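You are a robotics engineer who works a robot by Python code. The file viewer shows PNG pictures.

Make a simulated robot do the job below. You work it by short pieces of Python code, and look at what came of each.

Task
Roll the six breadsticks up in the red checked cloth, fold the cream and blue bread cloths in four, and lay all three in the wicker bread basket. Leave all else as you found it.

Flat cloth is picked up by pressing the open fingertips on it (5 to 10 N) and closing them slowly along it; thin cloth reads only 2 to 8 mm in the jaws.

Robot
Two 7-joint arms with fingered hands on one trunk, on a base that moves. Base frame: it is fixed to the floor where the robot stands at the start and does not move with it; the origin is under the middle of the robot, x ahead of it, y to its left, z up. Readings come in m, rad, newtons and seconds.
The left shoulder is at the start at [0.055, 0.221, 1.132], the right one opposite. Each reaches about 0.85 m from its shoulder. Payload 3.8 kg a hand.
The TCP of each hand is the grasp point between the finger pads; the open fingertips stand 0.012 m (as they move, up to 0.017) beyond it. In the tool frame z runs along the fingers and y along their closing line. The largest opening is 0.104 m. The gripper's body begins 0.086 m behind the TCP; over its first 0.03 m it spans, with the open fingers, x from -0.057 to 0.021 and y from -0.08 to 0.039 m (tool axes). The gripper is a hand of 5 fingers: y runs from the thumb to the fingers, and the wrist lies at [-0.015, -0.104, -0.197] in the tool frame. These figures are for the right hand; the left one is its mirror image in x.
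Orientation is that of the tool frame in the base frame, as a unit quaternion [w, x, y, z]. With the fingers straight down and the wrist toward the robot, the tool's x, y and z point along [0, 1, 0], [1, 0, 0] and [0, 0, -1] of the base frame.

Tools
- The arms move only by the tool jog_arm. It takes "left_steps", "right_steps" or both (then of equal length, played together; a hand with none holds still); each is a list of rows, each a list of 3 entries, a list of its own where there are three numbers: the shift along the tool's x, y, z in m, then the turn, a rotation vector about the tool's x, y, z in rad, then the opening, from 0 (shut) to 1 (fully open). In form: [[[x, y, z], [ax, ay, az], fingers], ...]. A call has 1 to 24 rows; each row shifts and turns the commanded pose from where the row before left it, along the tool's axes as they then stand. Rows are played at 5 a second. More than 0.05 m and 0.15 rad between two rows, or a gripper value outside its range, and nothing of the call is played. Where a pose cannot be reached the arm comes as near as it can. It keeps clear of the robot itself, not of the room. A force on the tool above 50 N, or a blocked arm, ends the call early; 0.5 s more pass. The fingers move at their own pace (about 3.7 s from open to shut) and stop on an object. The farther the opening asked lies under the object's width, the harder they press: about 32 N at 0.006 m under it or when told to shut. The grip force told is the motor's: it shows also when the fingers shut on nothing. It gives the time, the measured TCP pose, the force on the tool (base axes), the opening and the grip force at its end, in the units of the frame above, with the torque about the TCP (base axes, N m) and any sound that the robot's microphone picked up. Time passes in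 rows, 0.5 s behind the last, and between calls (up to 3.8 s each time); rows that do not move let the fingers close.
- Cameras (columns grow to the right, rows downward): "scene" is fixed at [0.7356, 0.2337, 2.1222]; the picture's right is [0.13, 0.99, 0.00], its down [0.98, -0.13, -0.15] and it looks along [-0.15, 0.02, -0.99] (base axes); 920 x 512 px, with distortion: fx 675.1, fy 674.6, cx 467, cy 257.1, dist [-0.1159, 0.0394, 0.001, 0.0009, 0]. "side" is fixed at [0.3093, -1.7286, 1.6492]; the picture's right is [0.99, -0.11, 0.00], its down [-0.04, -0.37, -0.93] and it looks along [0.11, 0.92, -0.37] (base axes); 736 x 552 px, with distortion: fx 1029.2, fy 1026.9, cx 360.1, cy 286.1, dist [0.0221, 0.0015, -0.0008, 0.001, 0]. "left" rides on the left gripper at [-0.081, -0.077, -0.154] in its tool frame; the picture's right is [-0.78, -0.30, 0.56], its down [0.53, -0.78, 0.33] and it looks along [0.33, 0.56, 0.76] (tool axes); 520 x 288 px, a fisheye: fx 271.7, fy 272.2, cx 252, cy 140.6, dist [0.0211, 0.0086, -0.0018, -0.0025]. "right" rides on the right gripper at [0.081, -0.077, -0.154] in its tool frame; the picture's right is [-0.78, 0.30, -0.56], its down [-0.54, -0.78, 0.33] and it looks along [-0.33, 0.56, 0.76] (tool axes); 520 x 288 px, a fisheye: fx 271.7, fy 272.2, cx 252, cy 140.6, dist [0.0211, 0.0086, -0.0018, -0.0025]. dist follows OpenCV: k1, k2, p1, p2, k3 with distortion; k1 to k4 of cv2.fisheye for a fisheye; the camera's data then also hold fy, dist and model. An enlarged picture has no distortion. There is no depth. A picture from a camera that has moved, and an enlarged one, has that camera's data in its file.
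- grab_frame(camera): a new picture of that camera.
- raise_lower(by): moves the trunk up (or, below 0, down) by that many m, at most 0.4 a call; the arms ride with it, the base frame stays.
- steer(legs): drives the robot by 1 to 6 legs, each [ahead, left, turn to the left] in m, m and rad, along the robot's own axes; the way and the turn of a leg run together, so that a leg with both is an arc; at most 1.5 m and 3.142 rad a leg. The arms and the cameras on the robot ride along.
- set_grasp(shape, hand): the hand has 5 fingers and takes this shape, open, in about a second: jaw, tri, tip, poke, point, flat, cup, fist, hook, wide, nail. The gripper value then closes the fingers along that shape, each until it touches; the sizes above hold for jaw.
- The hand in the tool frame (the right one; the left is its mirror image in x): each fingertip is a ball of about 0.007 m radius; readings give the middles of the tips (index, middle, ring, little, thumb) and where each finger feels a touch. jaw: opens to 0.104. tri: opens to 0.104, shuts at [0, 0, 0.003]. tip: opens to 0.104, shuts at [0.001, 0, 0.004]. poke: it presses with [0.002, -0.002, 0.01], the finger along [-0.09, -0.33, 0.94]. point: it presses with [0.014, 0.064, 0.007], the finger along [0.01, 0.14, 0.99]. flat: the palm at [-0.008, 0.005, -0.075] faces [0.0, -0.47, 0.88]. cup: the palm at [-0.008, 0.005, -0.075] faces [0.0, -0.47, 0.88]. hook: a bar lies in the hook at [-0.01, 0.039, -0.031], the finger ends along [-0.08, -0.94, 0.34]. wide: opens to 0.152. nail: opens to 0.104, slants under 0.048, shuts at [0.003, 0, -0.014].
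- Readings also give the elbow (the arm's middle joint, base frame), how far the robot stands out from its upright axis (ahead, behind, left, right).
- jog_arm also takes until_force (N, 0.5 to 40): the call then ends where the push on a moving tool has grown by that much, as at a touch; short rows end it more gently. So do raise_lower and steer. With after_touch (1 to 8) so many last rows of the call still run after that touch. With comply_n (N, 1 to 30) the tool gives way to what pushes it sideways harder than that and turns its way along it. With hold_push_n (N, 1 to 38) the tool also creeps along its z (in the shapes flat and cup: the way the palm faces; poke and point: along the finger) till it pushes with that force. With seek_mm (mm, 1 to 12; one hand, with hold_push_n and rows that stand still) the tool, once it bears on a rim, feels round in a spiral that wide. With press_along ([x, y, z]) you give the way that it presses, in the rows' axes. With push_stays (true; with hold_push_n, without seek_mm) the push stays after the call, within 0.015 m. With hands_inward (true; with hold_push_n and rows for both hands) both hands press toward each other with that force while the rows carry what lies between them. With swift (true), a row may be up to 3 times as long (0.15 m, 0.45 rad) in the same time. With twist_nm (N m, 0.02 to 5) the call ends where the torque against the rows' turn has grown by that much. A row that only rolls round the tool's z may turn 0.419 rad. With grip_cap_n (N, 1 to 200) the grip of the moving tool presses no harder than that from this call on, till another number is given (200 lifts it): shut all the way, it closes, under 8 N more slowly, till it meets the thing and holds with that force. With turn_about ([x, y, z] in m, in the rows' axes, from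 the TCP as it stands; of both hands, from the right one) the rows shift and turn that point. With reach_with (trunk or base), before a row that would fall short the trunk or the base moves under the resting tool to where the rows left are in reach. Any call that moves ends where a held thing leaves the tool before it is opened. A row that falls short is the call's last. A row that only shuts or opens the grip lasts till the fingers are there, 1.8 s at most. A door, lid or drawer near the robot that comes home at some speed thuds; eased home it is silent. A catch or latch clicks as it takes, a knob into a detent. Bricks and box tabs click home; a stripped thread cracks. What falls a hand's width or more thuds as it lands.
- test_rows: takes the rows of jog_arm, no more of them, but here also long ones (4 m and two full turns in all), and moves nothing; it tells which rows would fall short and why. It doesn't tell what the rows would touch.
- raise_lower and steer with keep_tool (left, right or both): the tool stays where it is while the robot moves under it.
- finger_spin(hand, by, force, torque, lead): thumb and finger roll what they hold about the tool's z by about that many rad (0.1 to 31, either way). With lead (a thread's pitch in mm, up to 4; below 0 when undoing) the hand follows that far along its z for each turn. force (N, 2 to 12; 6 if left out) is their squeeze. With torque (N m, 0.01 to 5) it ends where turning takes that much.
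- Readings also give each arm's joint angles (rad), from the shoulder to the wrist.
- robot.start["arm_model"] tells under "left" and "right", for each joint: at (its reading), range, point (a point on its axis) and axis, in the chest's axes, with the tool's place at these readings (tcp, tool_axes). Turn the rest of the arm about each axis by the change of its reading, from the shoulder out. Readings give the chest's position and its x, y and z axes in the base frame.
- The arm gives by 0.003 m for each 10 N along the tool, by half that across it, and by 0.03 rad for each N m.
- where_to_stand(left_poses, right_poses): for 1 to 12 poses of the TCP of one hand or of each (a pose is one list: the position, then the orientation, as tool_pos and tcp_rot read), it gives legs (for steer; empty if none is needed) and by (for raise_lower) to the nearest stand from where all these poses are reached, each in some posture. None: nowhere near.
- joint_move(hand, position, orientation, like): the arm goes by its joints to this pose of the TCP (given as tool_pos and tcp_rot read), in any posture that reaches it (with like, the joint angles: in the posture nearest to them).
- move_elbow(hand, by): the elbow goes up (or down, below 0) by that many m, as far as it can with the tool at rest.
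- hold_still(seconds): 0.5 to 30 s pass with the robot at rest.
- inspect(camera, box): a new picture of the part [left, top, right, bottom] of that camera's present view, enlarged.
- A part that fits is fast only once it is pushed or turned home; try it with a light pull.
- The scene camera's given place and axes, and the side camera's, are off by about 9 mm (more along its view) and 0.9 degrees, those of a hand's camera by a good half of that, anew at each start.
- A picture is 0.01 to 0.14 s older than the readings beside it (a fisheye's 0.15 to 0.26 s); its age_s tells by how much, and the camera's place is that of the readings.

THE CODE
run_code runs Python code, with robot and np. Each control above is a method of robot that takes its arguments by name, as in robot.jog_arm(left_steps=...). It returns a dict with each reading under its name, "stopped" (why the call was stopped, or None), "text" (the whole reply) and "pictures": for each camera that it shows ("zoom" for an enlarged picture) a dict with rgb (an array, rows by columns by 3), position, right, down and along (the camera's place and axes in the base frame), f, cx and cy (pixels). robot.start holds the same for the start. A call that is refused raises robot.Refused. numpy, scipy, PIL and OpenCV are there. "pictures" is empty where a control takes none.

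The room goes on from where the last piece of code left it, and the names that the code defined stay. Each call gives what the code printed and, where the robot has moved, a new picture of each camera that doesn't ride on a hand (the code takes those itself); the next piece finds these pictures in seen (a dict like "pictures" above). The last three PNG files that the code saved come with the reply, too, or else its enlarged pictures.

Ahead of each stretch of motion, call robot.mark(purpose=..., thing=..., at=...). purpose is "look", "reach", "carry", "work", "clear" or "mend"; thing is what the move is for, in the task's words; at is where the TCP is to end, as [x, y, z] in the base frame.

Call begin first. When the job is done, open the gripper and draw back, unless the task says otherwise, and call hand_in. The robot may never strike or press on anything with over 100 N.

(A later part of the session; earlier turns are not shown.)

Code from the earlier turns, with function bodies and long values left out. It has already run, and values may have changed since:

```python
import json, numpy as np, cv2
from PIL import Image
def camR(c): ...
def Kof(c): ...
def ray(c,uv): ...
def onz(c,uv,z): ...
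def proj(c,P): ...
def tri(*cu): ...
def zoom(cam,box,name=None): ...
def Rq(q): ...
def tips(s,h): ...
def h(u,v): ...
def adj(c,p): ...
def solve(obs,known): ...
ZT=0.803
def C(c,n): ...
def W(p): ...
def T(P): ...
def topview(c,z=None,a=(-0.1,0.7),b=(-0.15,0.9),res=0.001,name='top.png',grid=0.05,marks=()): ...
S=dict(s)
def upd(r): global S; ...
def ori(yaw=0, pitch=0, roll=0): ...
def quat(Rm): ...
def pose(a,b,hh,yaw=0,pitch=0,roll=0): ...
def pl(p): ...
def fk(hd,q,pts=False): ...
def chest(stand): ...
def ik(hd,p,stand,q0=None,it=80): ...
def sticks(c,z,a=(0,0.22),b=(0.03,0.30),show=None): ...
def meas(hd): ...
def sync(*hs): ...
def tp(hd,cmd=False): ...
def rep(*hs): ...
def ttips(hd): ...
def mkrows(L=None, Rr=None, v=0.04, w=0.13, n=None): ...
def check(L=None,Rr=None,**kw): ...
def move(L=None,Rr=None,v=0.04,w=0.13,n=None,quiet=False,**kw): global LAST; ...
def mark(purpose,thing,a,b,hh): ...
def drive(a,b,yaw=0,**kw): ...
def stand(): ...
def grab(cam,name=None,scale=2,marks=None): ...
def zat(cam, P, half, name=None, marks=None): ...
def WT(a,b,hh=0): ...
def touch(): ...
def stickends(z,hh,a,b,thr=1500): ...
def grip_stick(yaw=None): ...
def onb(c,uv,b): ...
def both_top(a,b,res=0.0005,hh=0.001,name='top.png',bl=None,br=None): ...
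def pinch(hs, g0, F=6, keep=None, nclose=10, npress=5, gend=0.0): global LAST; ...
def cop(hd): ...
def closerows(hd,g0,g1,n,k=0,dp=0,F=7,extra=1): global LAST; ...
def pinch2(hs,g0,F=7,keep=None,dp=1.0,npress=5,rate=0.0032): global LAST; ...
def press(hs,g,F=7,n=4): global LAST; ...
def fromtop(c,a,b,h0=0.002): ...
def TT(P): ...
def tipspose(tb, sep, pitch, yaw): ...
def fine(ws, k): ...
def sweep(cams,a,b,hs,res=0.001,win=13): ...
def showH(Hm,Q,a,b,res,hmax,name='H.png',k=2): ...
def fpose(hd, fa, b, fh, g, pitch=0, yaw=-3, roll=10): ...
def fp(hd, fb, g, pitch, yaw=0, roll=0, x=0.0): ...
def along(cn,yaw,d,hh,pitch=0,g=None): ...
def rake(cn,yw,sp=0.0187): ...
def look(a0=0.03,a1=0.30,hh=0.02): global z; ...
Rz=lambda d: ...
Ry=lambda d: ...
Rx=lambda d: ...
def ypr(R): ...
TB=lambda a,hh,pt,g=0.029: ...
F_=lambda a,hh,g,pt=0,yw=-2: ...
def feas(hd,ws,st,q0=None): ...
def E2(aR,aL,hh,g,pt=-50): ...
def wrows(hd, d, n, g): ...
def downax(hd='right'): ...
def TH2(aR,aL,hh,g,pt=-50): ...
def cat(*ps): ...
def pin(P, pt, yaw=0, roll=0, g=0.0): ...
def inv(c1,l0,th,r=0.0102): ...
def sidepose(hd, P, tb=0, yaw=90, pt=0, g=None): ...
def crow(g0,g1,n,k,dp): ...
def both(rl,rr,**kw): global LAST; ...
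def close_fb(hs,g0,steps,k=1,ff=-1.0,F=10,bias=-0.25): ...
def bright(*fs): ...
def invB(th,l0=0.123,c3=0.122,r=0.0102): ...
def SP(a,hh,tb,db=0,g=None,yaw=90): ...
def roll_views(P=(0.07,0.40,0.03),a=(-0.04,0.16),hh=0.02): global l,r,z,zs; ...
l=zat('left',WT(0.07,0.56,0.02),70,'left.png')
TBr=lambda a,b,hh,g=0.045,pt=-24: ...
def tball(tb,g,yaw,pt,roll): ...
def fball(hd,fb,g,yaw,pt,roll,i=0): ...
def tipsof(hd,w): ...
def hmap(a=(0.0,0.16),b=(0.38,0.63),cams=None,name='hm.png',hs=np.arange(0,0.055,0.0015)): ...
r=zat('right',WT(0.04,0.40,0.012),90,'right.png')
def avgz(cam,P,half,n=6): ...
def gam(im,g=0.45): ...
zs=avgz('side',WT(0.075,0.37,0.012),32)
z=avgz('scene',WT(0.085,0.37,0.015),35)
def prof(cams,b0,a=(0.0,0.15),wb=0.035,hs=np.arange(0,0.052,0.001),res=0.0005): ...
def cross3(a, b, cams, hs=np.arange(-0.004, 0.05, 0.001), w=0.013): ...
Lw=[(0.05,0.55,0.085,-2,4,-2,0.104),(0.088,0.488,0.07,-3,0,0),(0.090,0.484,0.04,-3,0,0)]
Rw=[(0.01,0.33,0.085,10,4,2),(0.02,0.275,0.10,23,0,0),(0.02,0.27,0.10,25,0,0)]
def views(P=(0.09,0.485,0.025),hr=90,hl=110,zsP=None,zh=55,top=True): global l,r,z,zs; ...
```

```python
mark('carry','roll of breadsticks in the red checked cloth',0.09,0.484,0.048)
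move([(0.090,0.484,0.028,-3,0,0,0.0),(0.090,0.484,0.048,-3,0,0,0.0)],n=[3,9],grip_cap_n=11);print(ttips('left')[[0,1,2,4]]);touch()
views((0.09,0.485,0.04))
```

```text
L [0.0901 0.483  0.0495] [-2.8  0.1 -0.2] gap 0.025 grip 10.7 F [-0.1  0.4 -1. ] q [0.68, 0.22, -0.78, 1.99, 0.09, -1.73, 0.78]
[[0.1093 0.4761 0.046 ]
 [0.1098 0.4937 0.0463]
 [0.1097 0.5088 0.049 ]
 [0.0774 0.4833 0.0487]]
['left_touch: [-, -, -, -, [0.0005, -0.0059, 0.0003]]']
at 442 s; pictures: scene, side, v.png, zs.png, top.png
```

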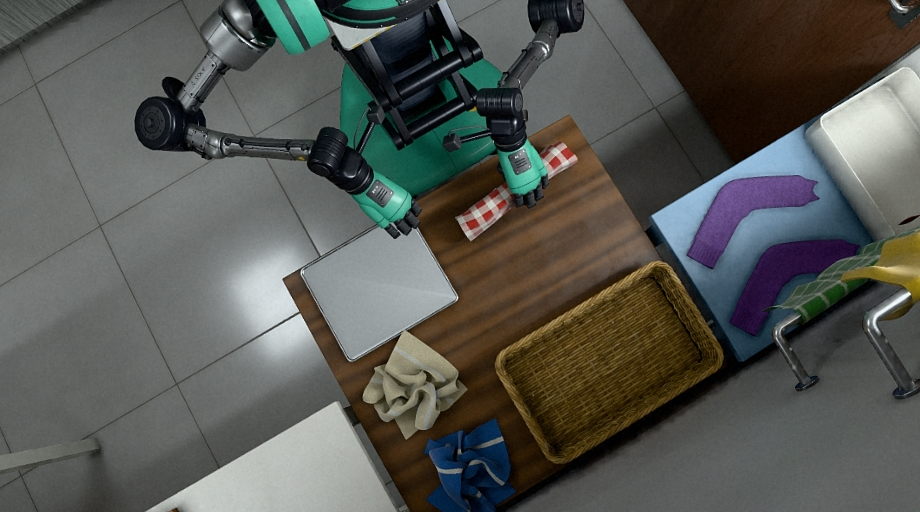

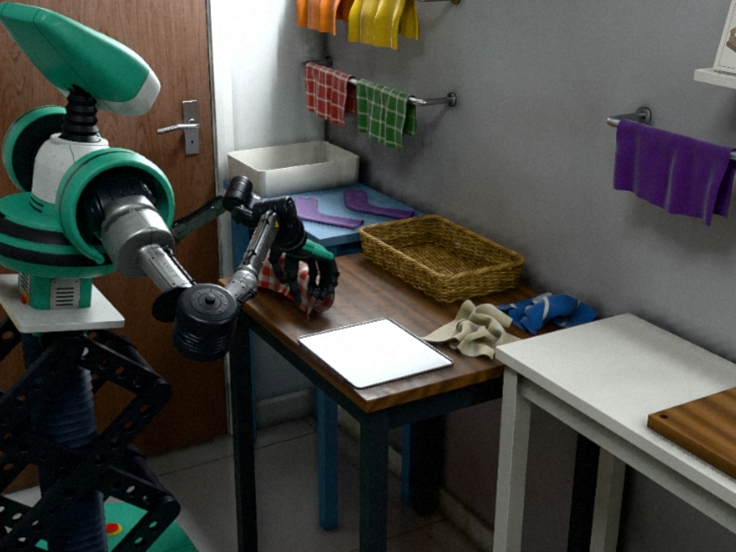

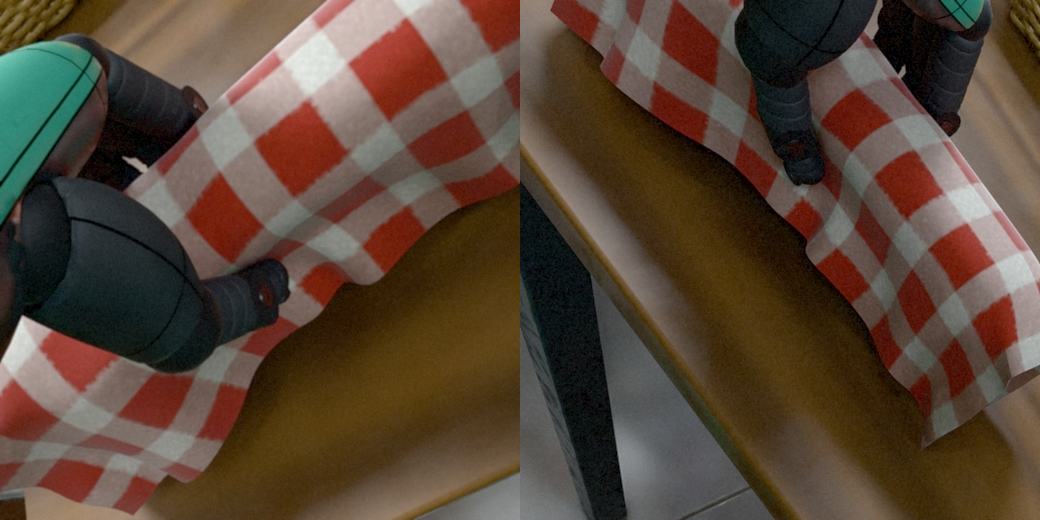

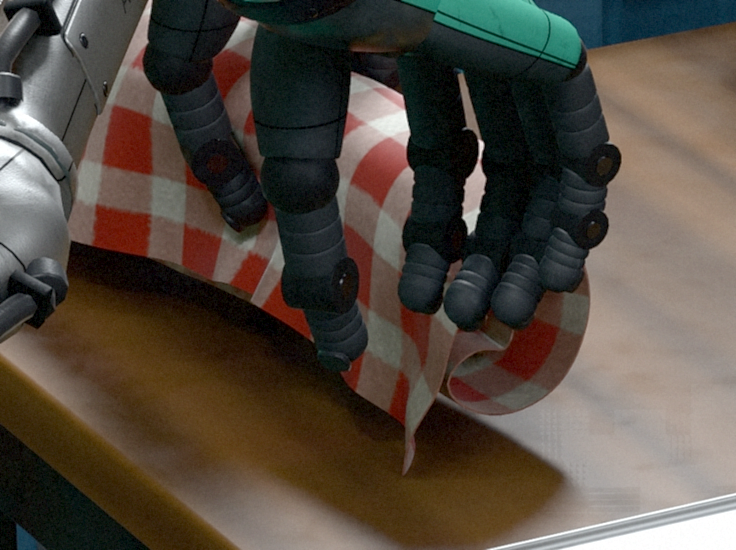

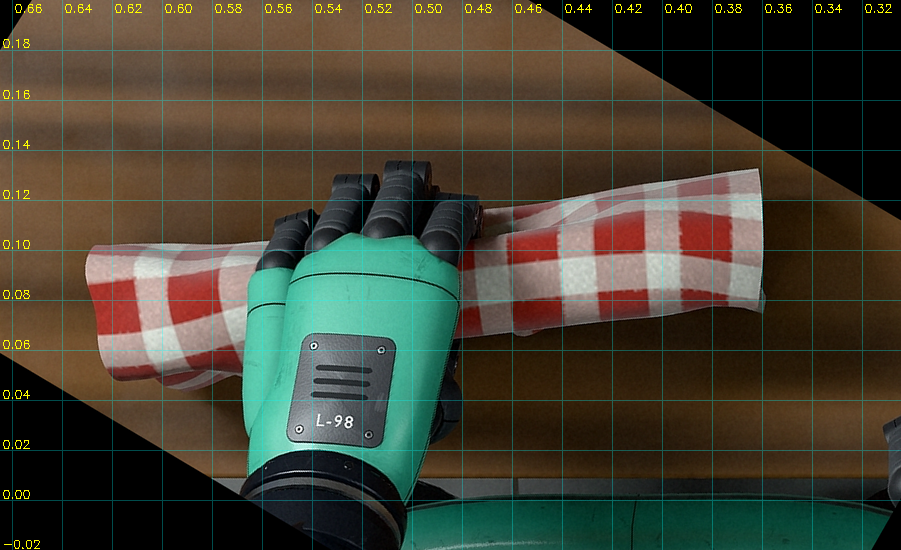

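```python
qL=np.array(S['left_joint angles']);qR=np.array(S['right_joint angles'])
ws=[(0.12,0.48,0.14,-8,-5,0),(0.35,0.47,0.14,-8,-20,0),(0.52,0.464,0.11,-8,-25,0),(0.525,0.464,0.06,-8,-30,0),(0.495,0.464,0.028,-8,-30,0)]
for st in [(-0.39,0.4755,0,0),(-0.33,0.4755,0,0),(-0.29,0.4755,0,0),(-0.27,0.4755,0,0),(-0.30,0.40,0,0)]:
    o,q,el=feas('left',ws[1:],st,qL);print(st,np.array(o).T.tolist(),q.round(2),el.round(2))
z=zat('scene',WT(0.46,0.47,0.03),130);topview(z,ZT+0.008,(0.32,0.62),(0.25,0.69),0.0005,'top.png',0.02);topview(z,ZT+0.07,(0.32,0.62),(0.25,0.69),0.0005,'top2.png',0.02)
zs=zat('side',WT(0.46,0.47,0.03),110,'zs.png')
```

```text
(-0.39, 0.4755, 0, 0) [[0.0, 0.09, 0.1037, 0.086], [0.58, 0.14, 0.04, 0.02]] [ 1.48 -0.25 -2.55  0.09  1.15 -0.15  1.5 ] [-0.06  0.62  1.06]
(-0.33, 0.4755, 0, 0) [[0.0, 0.0496, 0.0392, 0.0188], [0.69, 0.27, 0.02, 0.01]] [ 1.53 -0.22 -2.55  0.25  0.95 -0.23  1.61] [-0.01  0.6   1.03]
(-0.29, 0.4755, 0, 0) [[0.0, 0.0, 0.0004, 0.0], [0.72, 0.31, 0.16, 0.41]] [ 1.27  0.01 -1.2   0.68  0.   -0.53  1.14] [0.03 0.67 1.01]
(-0.27, 0.4755, 0, 0) [[0.0, 0.0, 0.0, 0.0], [0.68, 0.44, 0.41, 0.49]] [ 1.21  0.09 -1.17  0.88 -0.03 -0.63  1.14] [0.05 0.7  1.  ]
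(-0.3, 0.4, 0, 0) [[0.0, 0.0, 0.0, 0.0], [0.78, 0.5, 0.46, 0.58]] [ 1.22  0.18 -1.1   0.8   0.1  -0.48  0.97] [0.02 0.65 1.  ]
at 442 s; pictures: top.png, top2.png, zs.png
```

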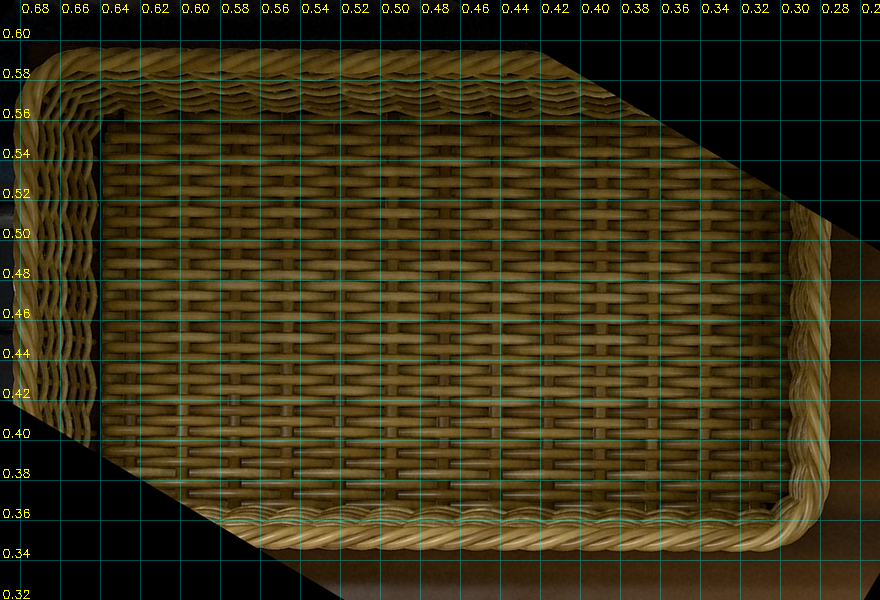

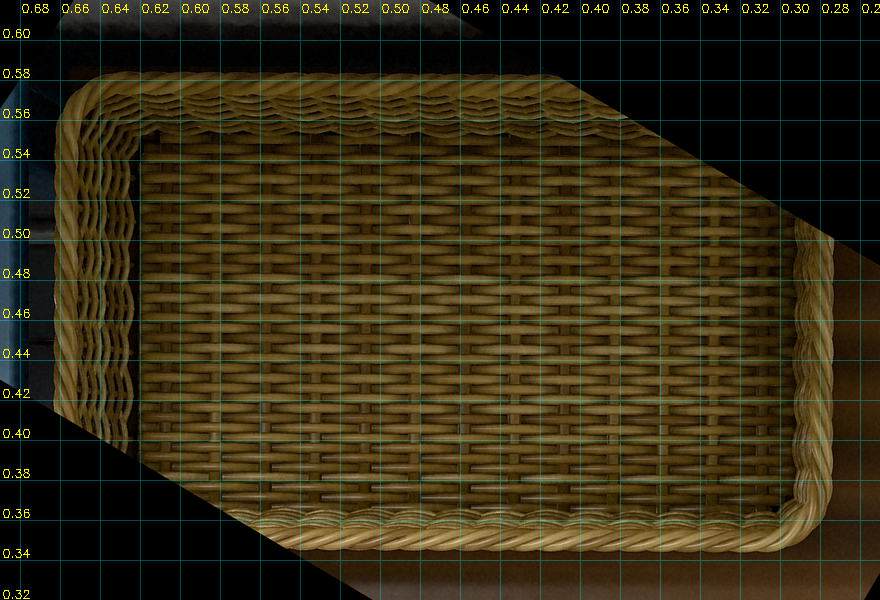

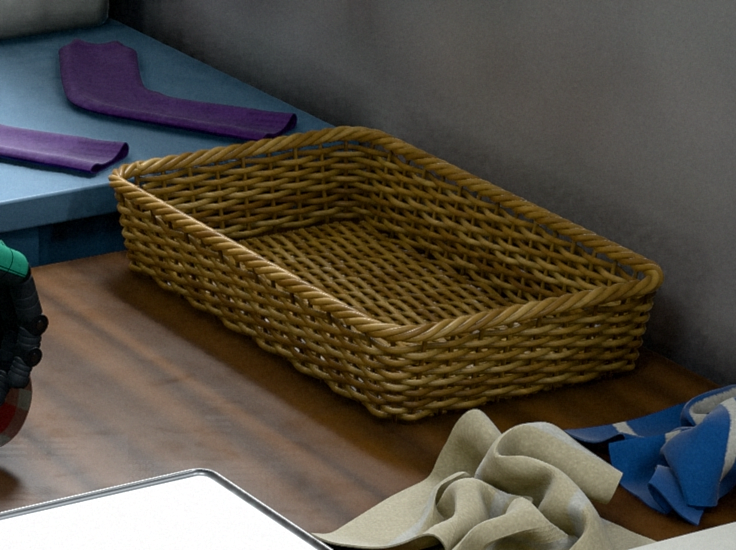

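```python
mark('carry','roll of breadsticks in the red checked cloth',0.495,0.464,0.028)
move([(0.10,0.487,0.09,-5,-3,0,0.0),(0.14,0.505,0.135,-8,-10,0,0.0)],n=[5,5]);print(ttips('left')[[0,1,2,4]])
drive(-0.285,0.41,0);rep();print(ttips('left')[[0,1,2,4]])
p=tp('left');print(p)
views((p[0],p[1],p[2]-0.005),zh=70)
```

```text
L [0.1396 0.5043 0.1355] [ -8.1 -10.1  -0.1] gap 0.0244 grip 11.3 F [ 0.1  0.6 -1.4] q [0.82, 0.26, -0.68, 2.03, 0.18, -1.66, 0.65]
[[0.1578 0.4958 0.1346]
 [0.1605 0.5132 0.1358]
 [0.1613 0.5282 0.1383]
 [0.1274 0.5058 0.1325]]
stand [-0.2822  0.412 ] 0.0 None
L [0.2505 0.4367 0.1343] [-8.3 -9.9 -0.1] gap 0.0244 grip 11.1 F [ 0.5 -0.2 -1.5] q [0.82, 0.26, -0.68, 2.03, 0.18, -1.66, 0.65]
R [0.1299 0.2027 0.0981] [24.7 -0.1  0.4] gap 0.0315 grip 0.0 F [ 0.4 -0.4 -0.2] q [0.25, 1.16, -0.13, 2.43, 1.01, -1.26, 0.43]
[[0.2686 0.4281 0.1334]
 [0.2714 0.4455 0.1345]
 [0.2723 0.4606 0.137 ]
 [0.2382 0.4382 0.1313]]
[ 0.2505  0.4367  0.1343 -8.2828 -9.8935 -0.0542]
at 450 s; pictures: scene, side, v.png, zs.png, top.png
```

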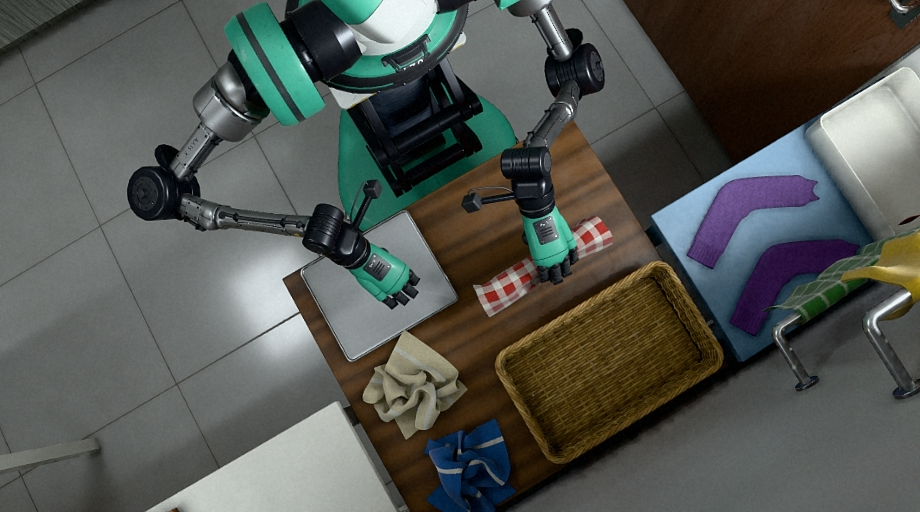

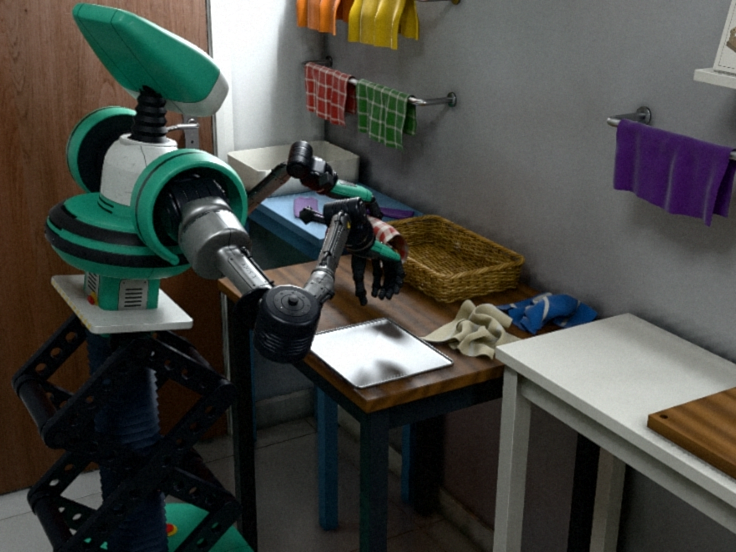

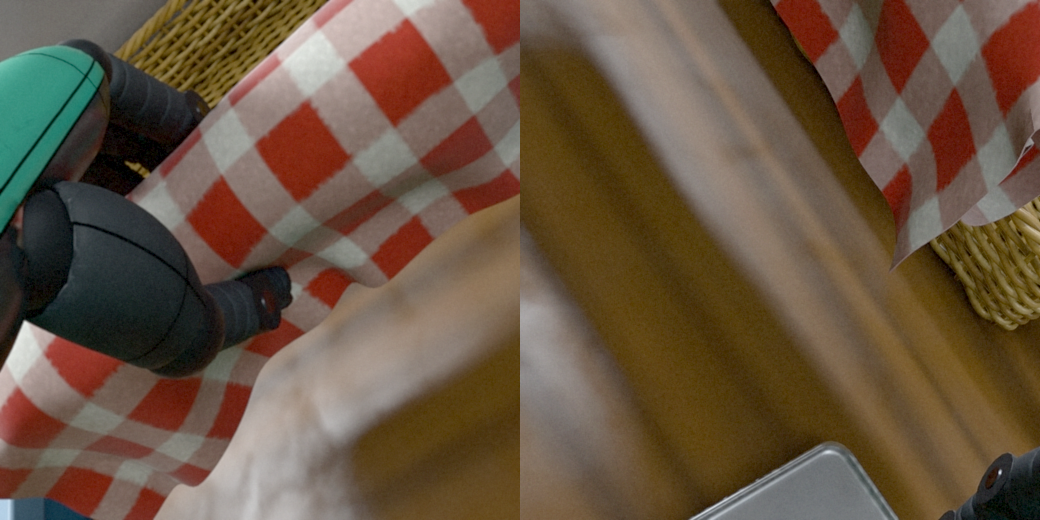

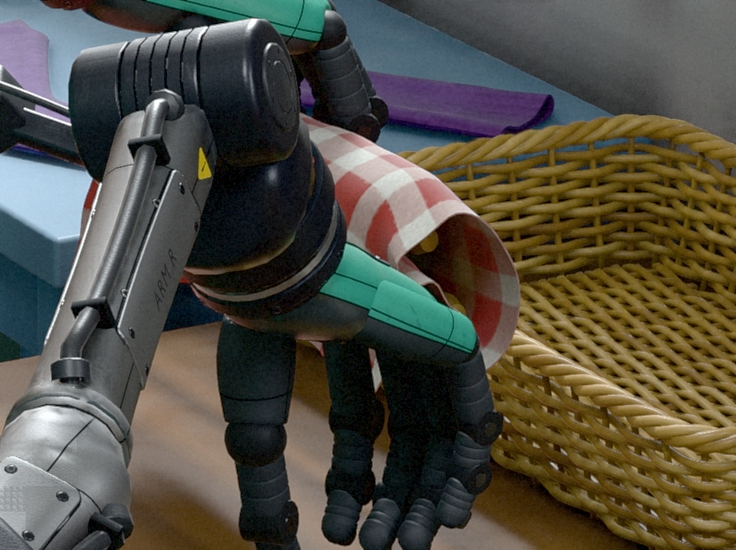

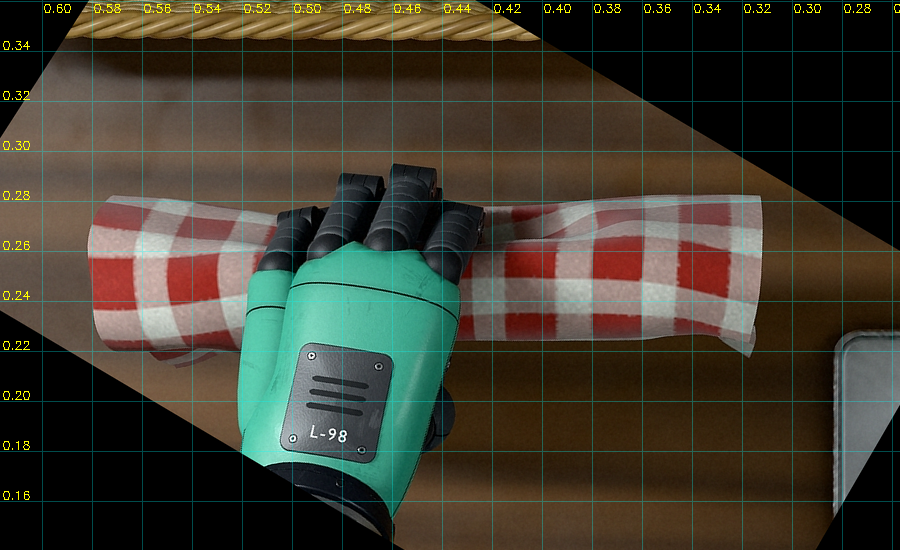

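```python
RP=lambda a,b,hh,tb,g=0.0:sidepose('left',(a,b,hh),tb,8.2,-10,g)
Lw=[RP(0.35,0.45,0.147,-5),RP(0.49,0.458,0.135,-14),RP(0.523,0.458,0.082,-20)]
print(np.array(Lw).round(3));check(Lw,n=[4,5,4]);move(Lw,n=[4,5,4]);print(ttips('left')[[0,1,2,4]])
views((0.52,0.468,0.07),zh=70,hr=120)
```

```text
[[  0.349   0.45    0.151  -8.169 -14.949   0.712   0.   ]
 [  0.488   0.458   0.139  -7.96  -23.862   1.977   0.   ]
 [  0.521   0.458   0.085  -7.712 -29.812   2.796   0.   ]]
13 rows: every row is in reach
left 
L [0.5188 0.4584 0.0866] [ -7.9 -29.9   2.8] gap 0.0242 grip 11.1 F [ 0.4  0.6 -1. ] q [1.2, 0.07, -0.78, 0.83, 0.06, -0.62, 0.63]
[[0.5354 0.4505 0.0925]
 [0.5383 0.4671 0.094 ]
 [0.5378 0.482  0.0973]
 [0.5083 0.4599 0.0796]]
at 455 s; pictures: scene, side, v.png, zs.png, top.png
```

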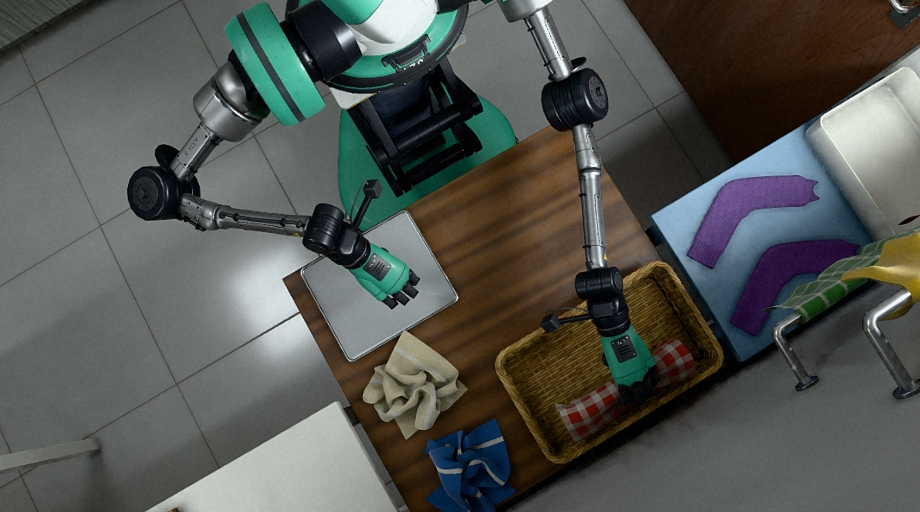

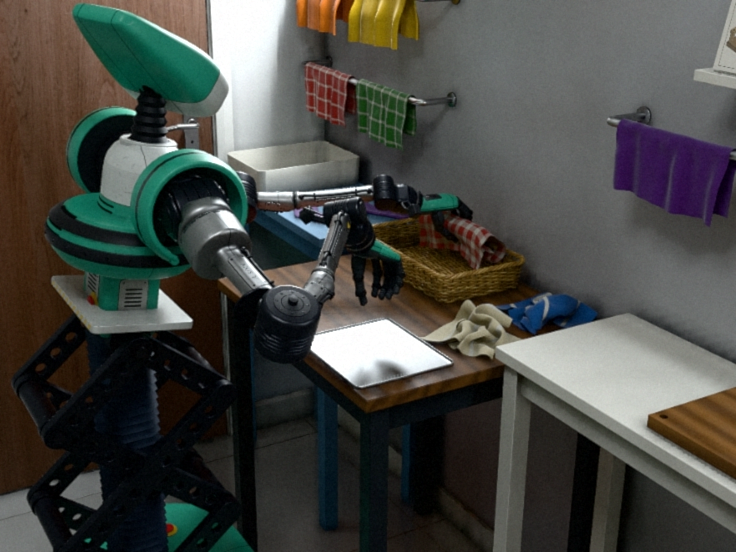

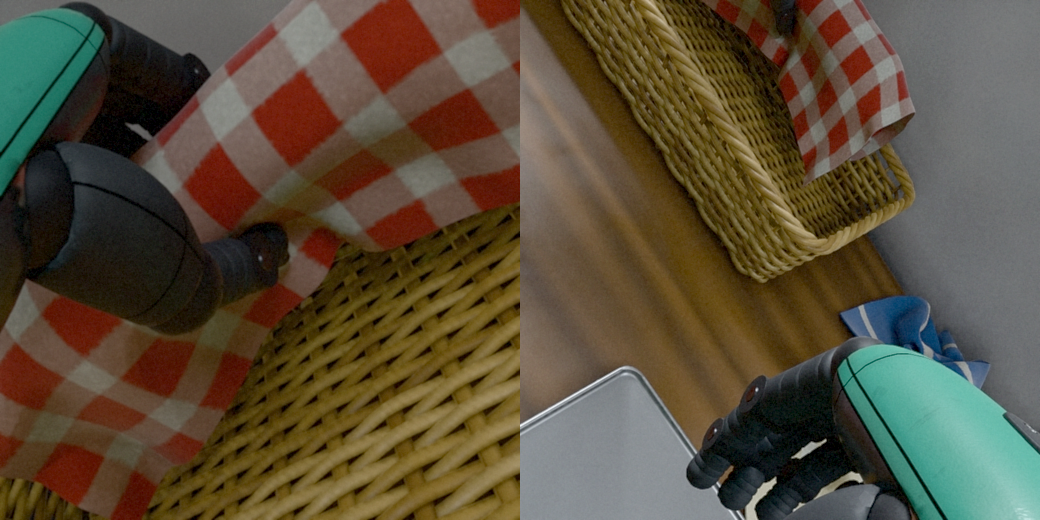

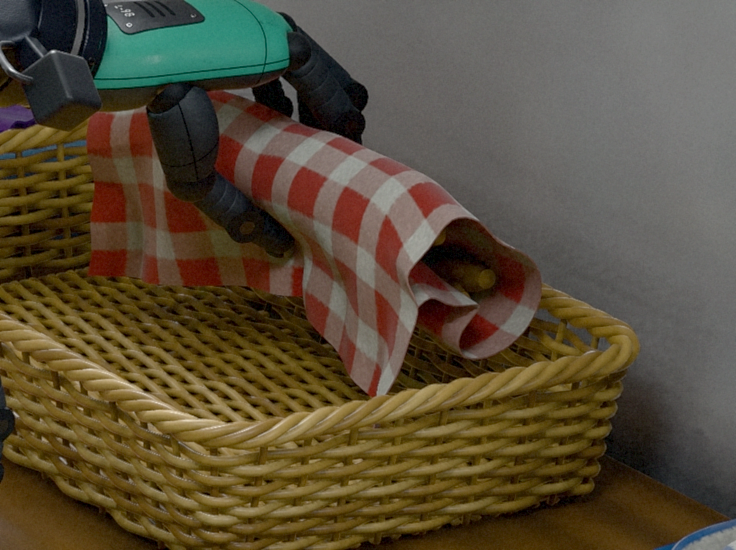

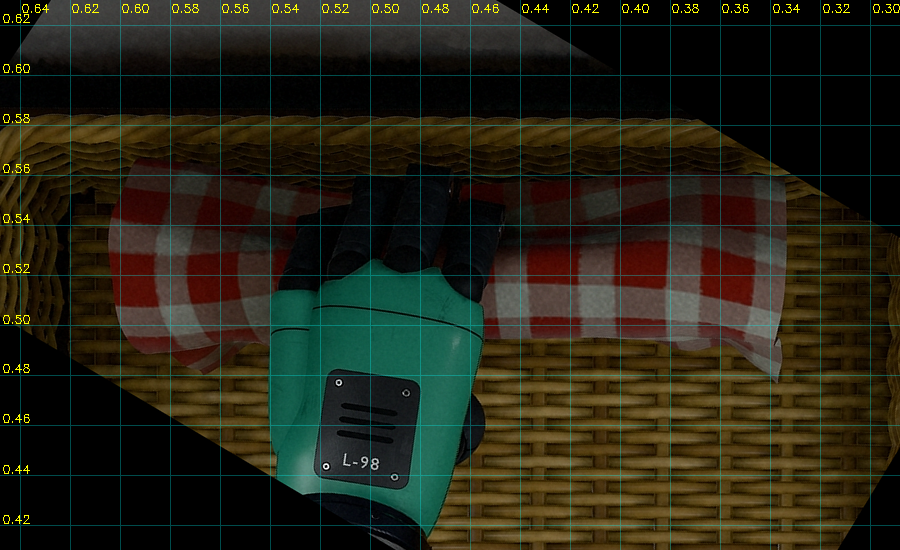

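```python
Lw=[RP(0.524,0.458,0.060,-20),RP(0.507,0.458,0.049,-20),RP(0.492,0.458,0.037,-21),RP(0.483,0.458,0.027,-22)]
move(Lw,n=[3,3,3,3],until_force=4);print(ttips('left')[[0,1,2,4]]);touch()
views((0.50,0.468,0.03),zh=70,hr=120)
```

```text
L [0.4789 0.4587 0.0326] [ -8.  -31.8   2.8] gap 0.0226 grip 11.3 F [-0.1  0.7  0.6] q [1.0, 0.15, -0.79, 1.04, -0.13, -0.61, 0.79]
[[0.4953 0.4508 0.0391]
 [0.4964 0.4662 0.0396]
 [0.4983 0.4822 0.0441]
 [0.4685 0.4581 0.0238]]
['left_touch: [-, -, -, -, [-0.0016, -0.0077, -0.0014]]']
at 461 s; pictures: scene, side, v.png, zs.png, top.png
```

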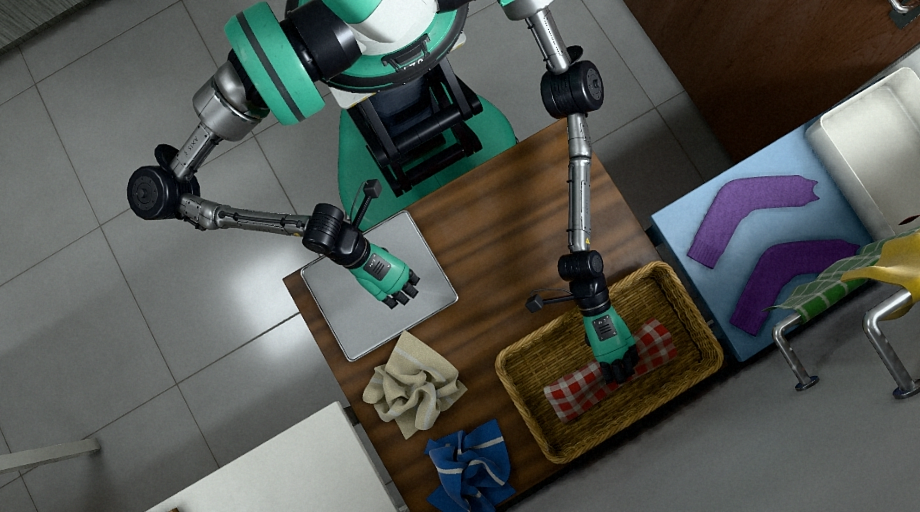

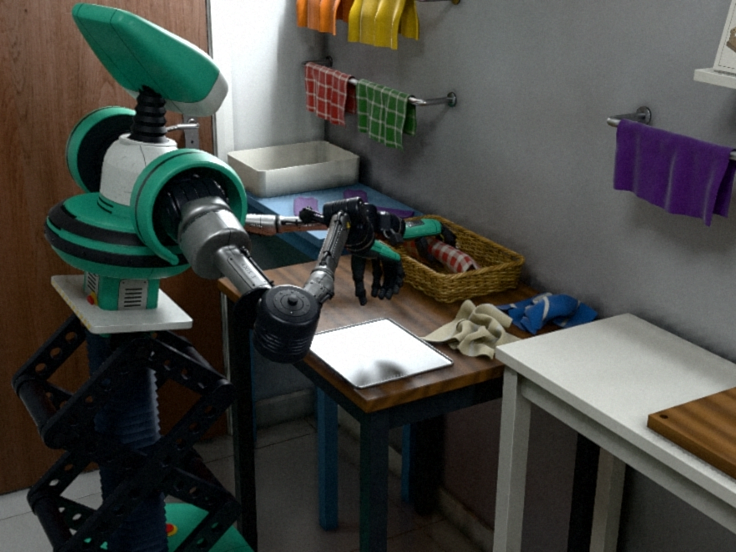

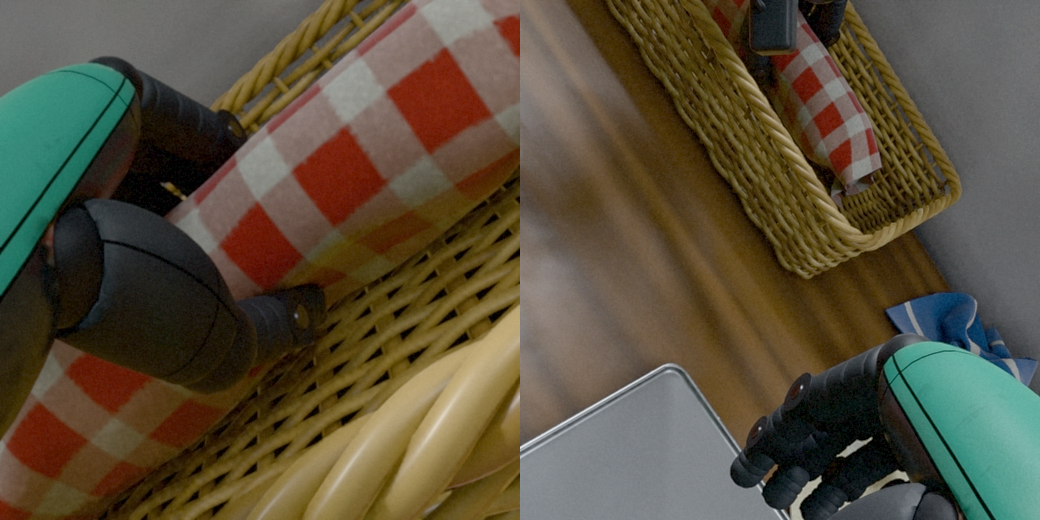

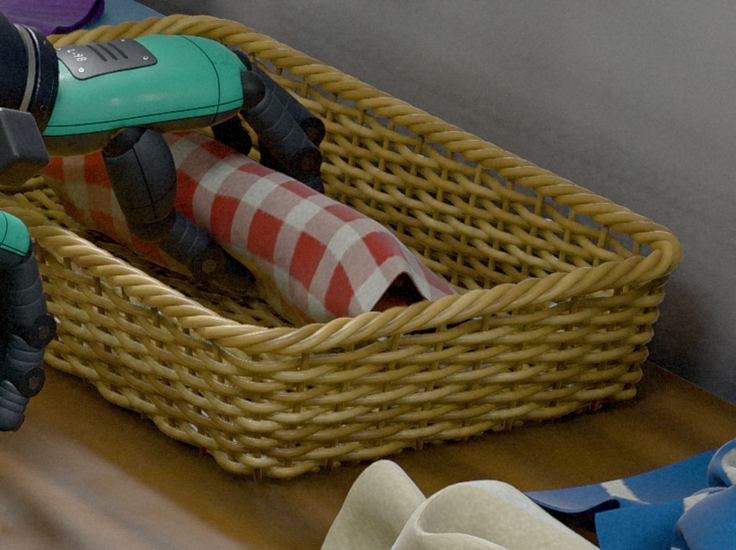

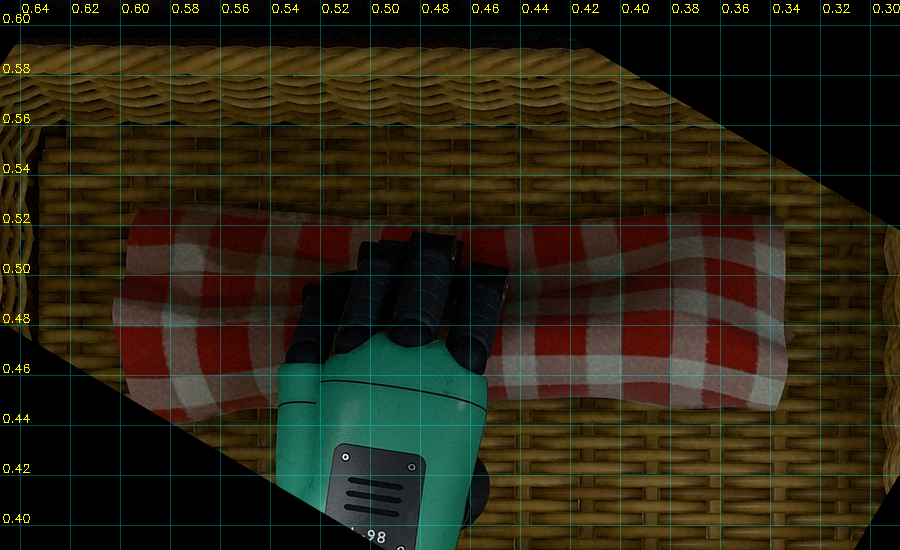

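```python
mark('clear','roll of breadsticks in the red checked cloth',0.44,0.458,0.10)
y_,p_,r_=tp('left')[3:]
TL=lambda a,hh,g,pt=p_:tball((a,0.4585,hh),g,y_,pt,r_)
Lw=[(0.489,0.4587,0.032,y_,p_,r_,0.0)]+[TL(0.4785,0.0225,g) for g in (0.024,0.028,0.032,0.036,0.040,0.044,0.048,0.052)]
print(np.array(Lw)[:,:3].round(4))
move(Lw,n=[3]+[1]*8);print(ttips('left')[[0,1,2,4]]);touch()
views((0.50,0.468,0.03),zh=70,hr=120);bright('top.png')
```

```text
[[0.489  0.4587 0.032 ]
 [0.4928 0.4559 0.0351]
 [0.4945 0.4556 0.0361]
 [0.4962 0.4553 0.0372]
 [0.4979 0.455  0.0382]
 [0.4995 0.4547 0.0393]
 [0.5012 0.4544 0.0403]
 [0.5029 0.4542 0.0414]
 [0.5046 0.4539 0.0424]]
L [0.5026 0.4543 0.0445] [ -8.  -31.7   2.8] gap 0.0515 grip 0.0 F [ 0.1  0.6 -0.8] q [1.09, 0.08, -0.79, 0.88, -0.1, -0.56, 0.76]
[[0.5313 0.444  0.0579]
 [0.5339 0.4605 0.0585]
 [0.5358 0.4771 0.0638]
 [0.4759 0.4591 0.0241]]
[]
at 464 s; pictures: scene, side, v.png, zs.png, top.png
```

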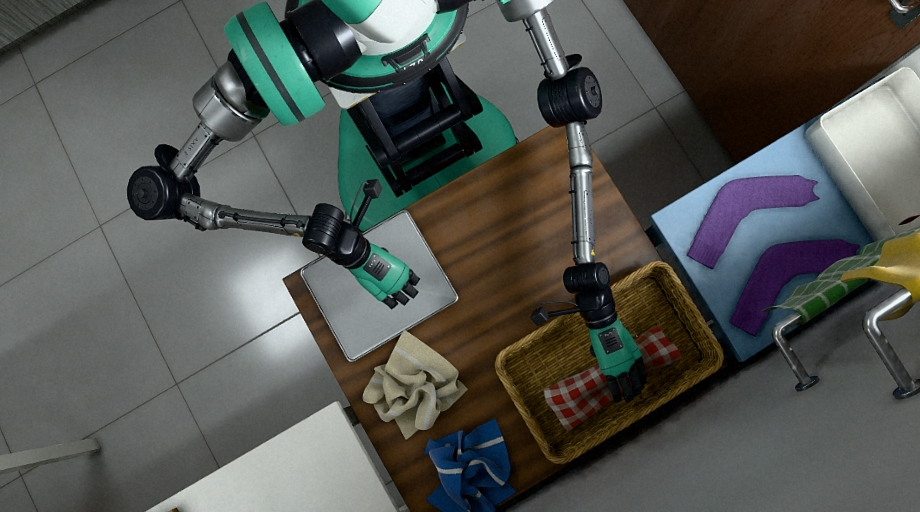

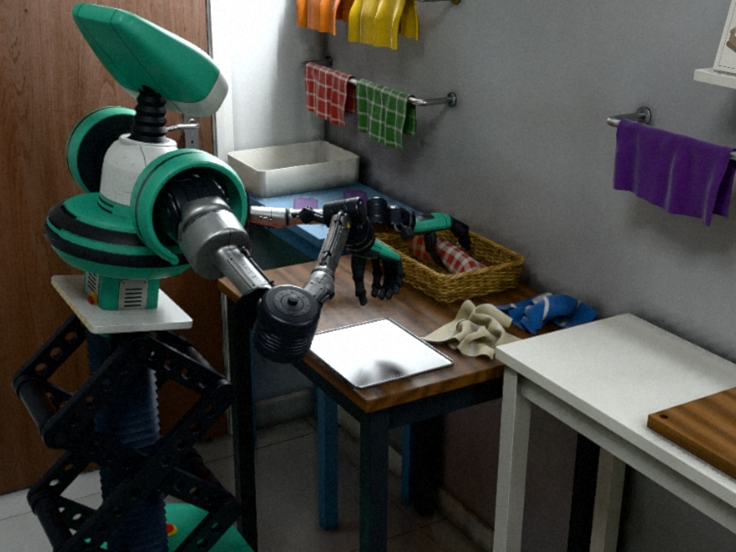

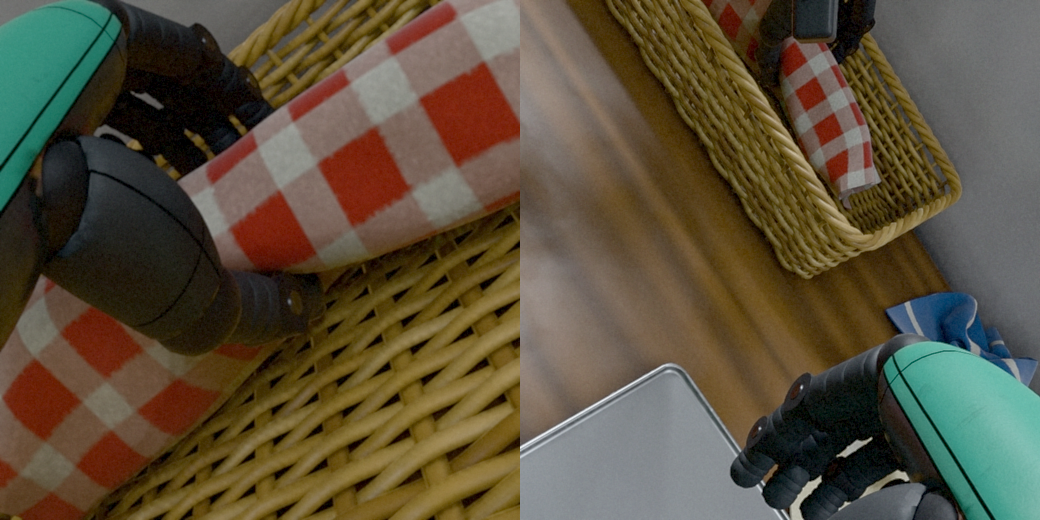

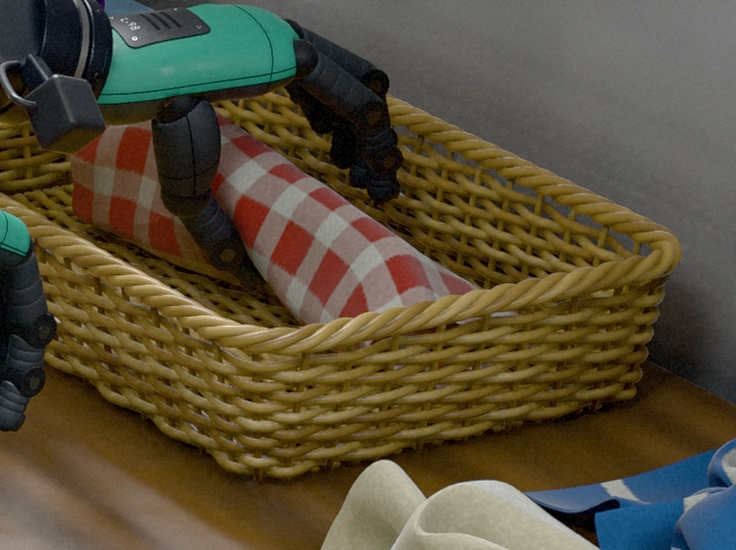

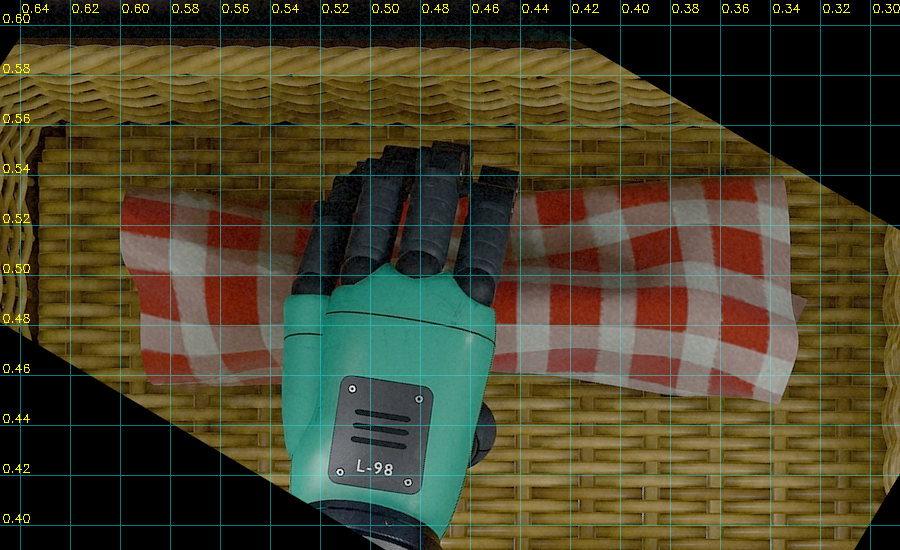

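```python
Lw=[tball((0.478,0.4585,0.0195),0.054,-5,-22,1.5),tball((0.479,0.4585,0.019),0.056,-3,-11,0)]
move(Lw,n=[3,3]);print(ttips('left')[[0,1,2,4]]);touch()
views((0.50,0.468,0.03),zh=70,hr=120);bright('top.png')
```

```text
OFF left 0.0052 0.053
>> left hand out of reach, approached as far as the arm can: row 6 (row 6: the arm is stretched; short by 0.003 m and 0.052 rad)
L [0.5084 0.4574 0.0313] [ -3.2 -14.    0.2] gap 0.0554 grip 0.1 F [-0.2  0.5 -0.2] q [1.47, -0.22, -0.69, 0.09, 0.28, -0.54, 0.44]
[[0.5431 0.4494 0.0353]
 [0.5443 0.4669 0.036 ]
 [0.5441 0.4829 0.0405]
 [0.4745 0.4595 0.0194]]
[]
at 466 s; pictures: scene, side, v.png, zs.png, top.png
```

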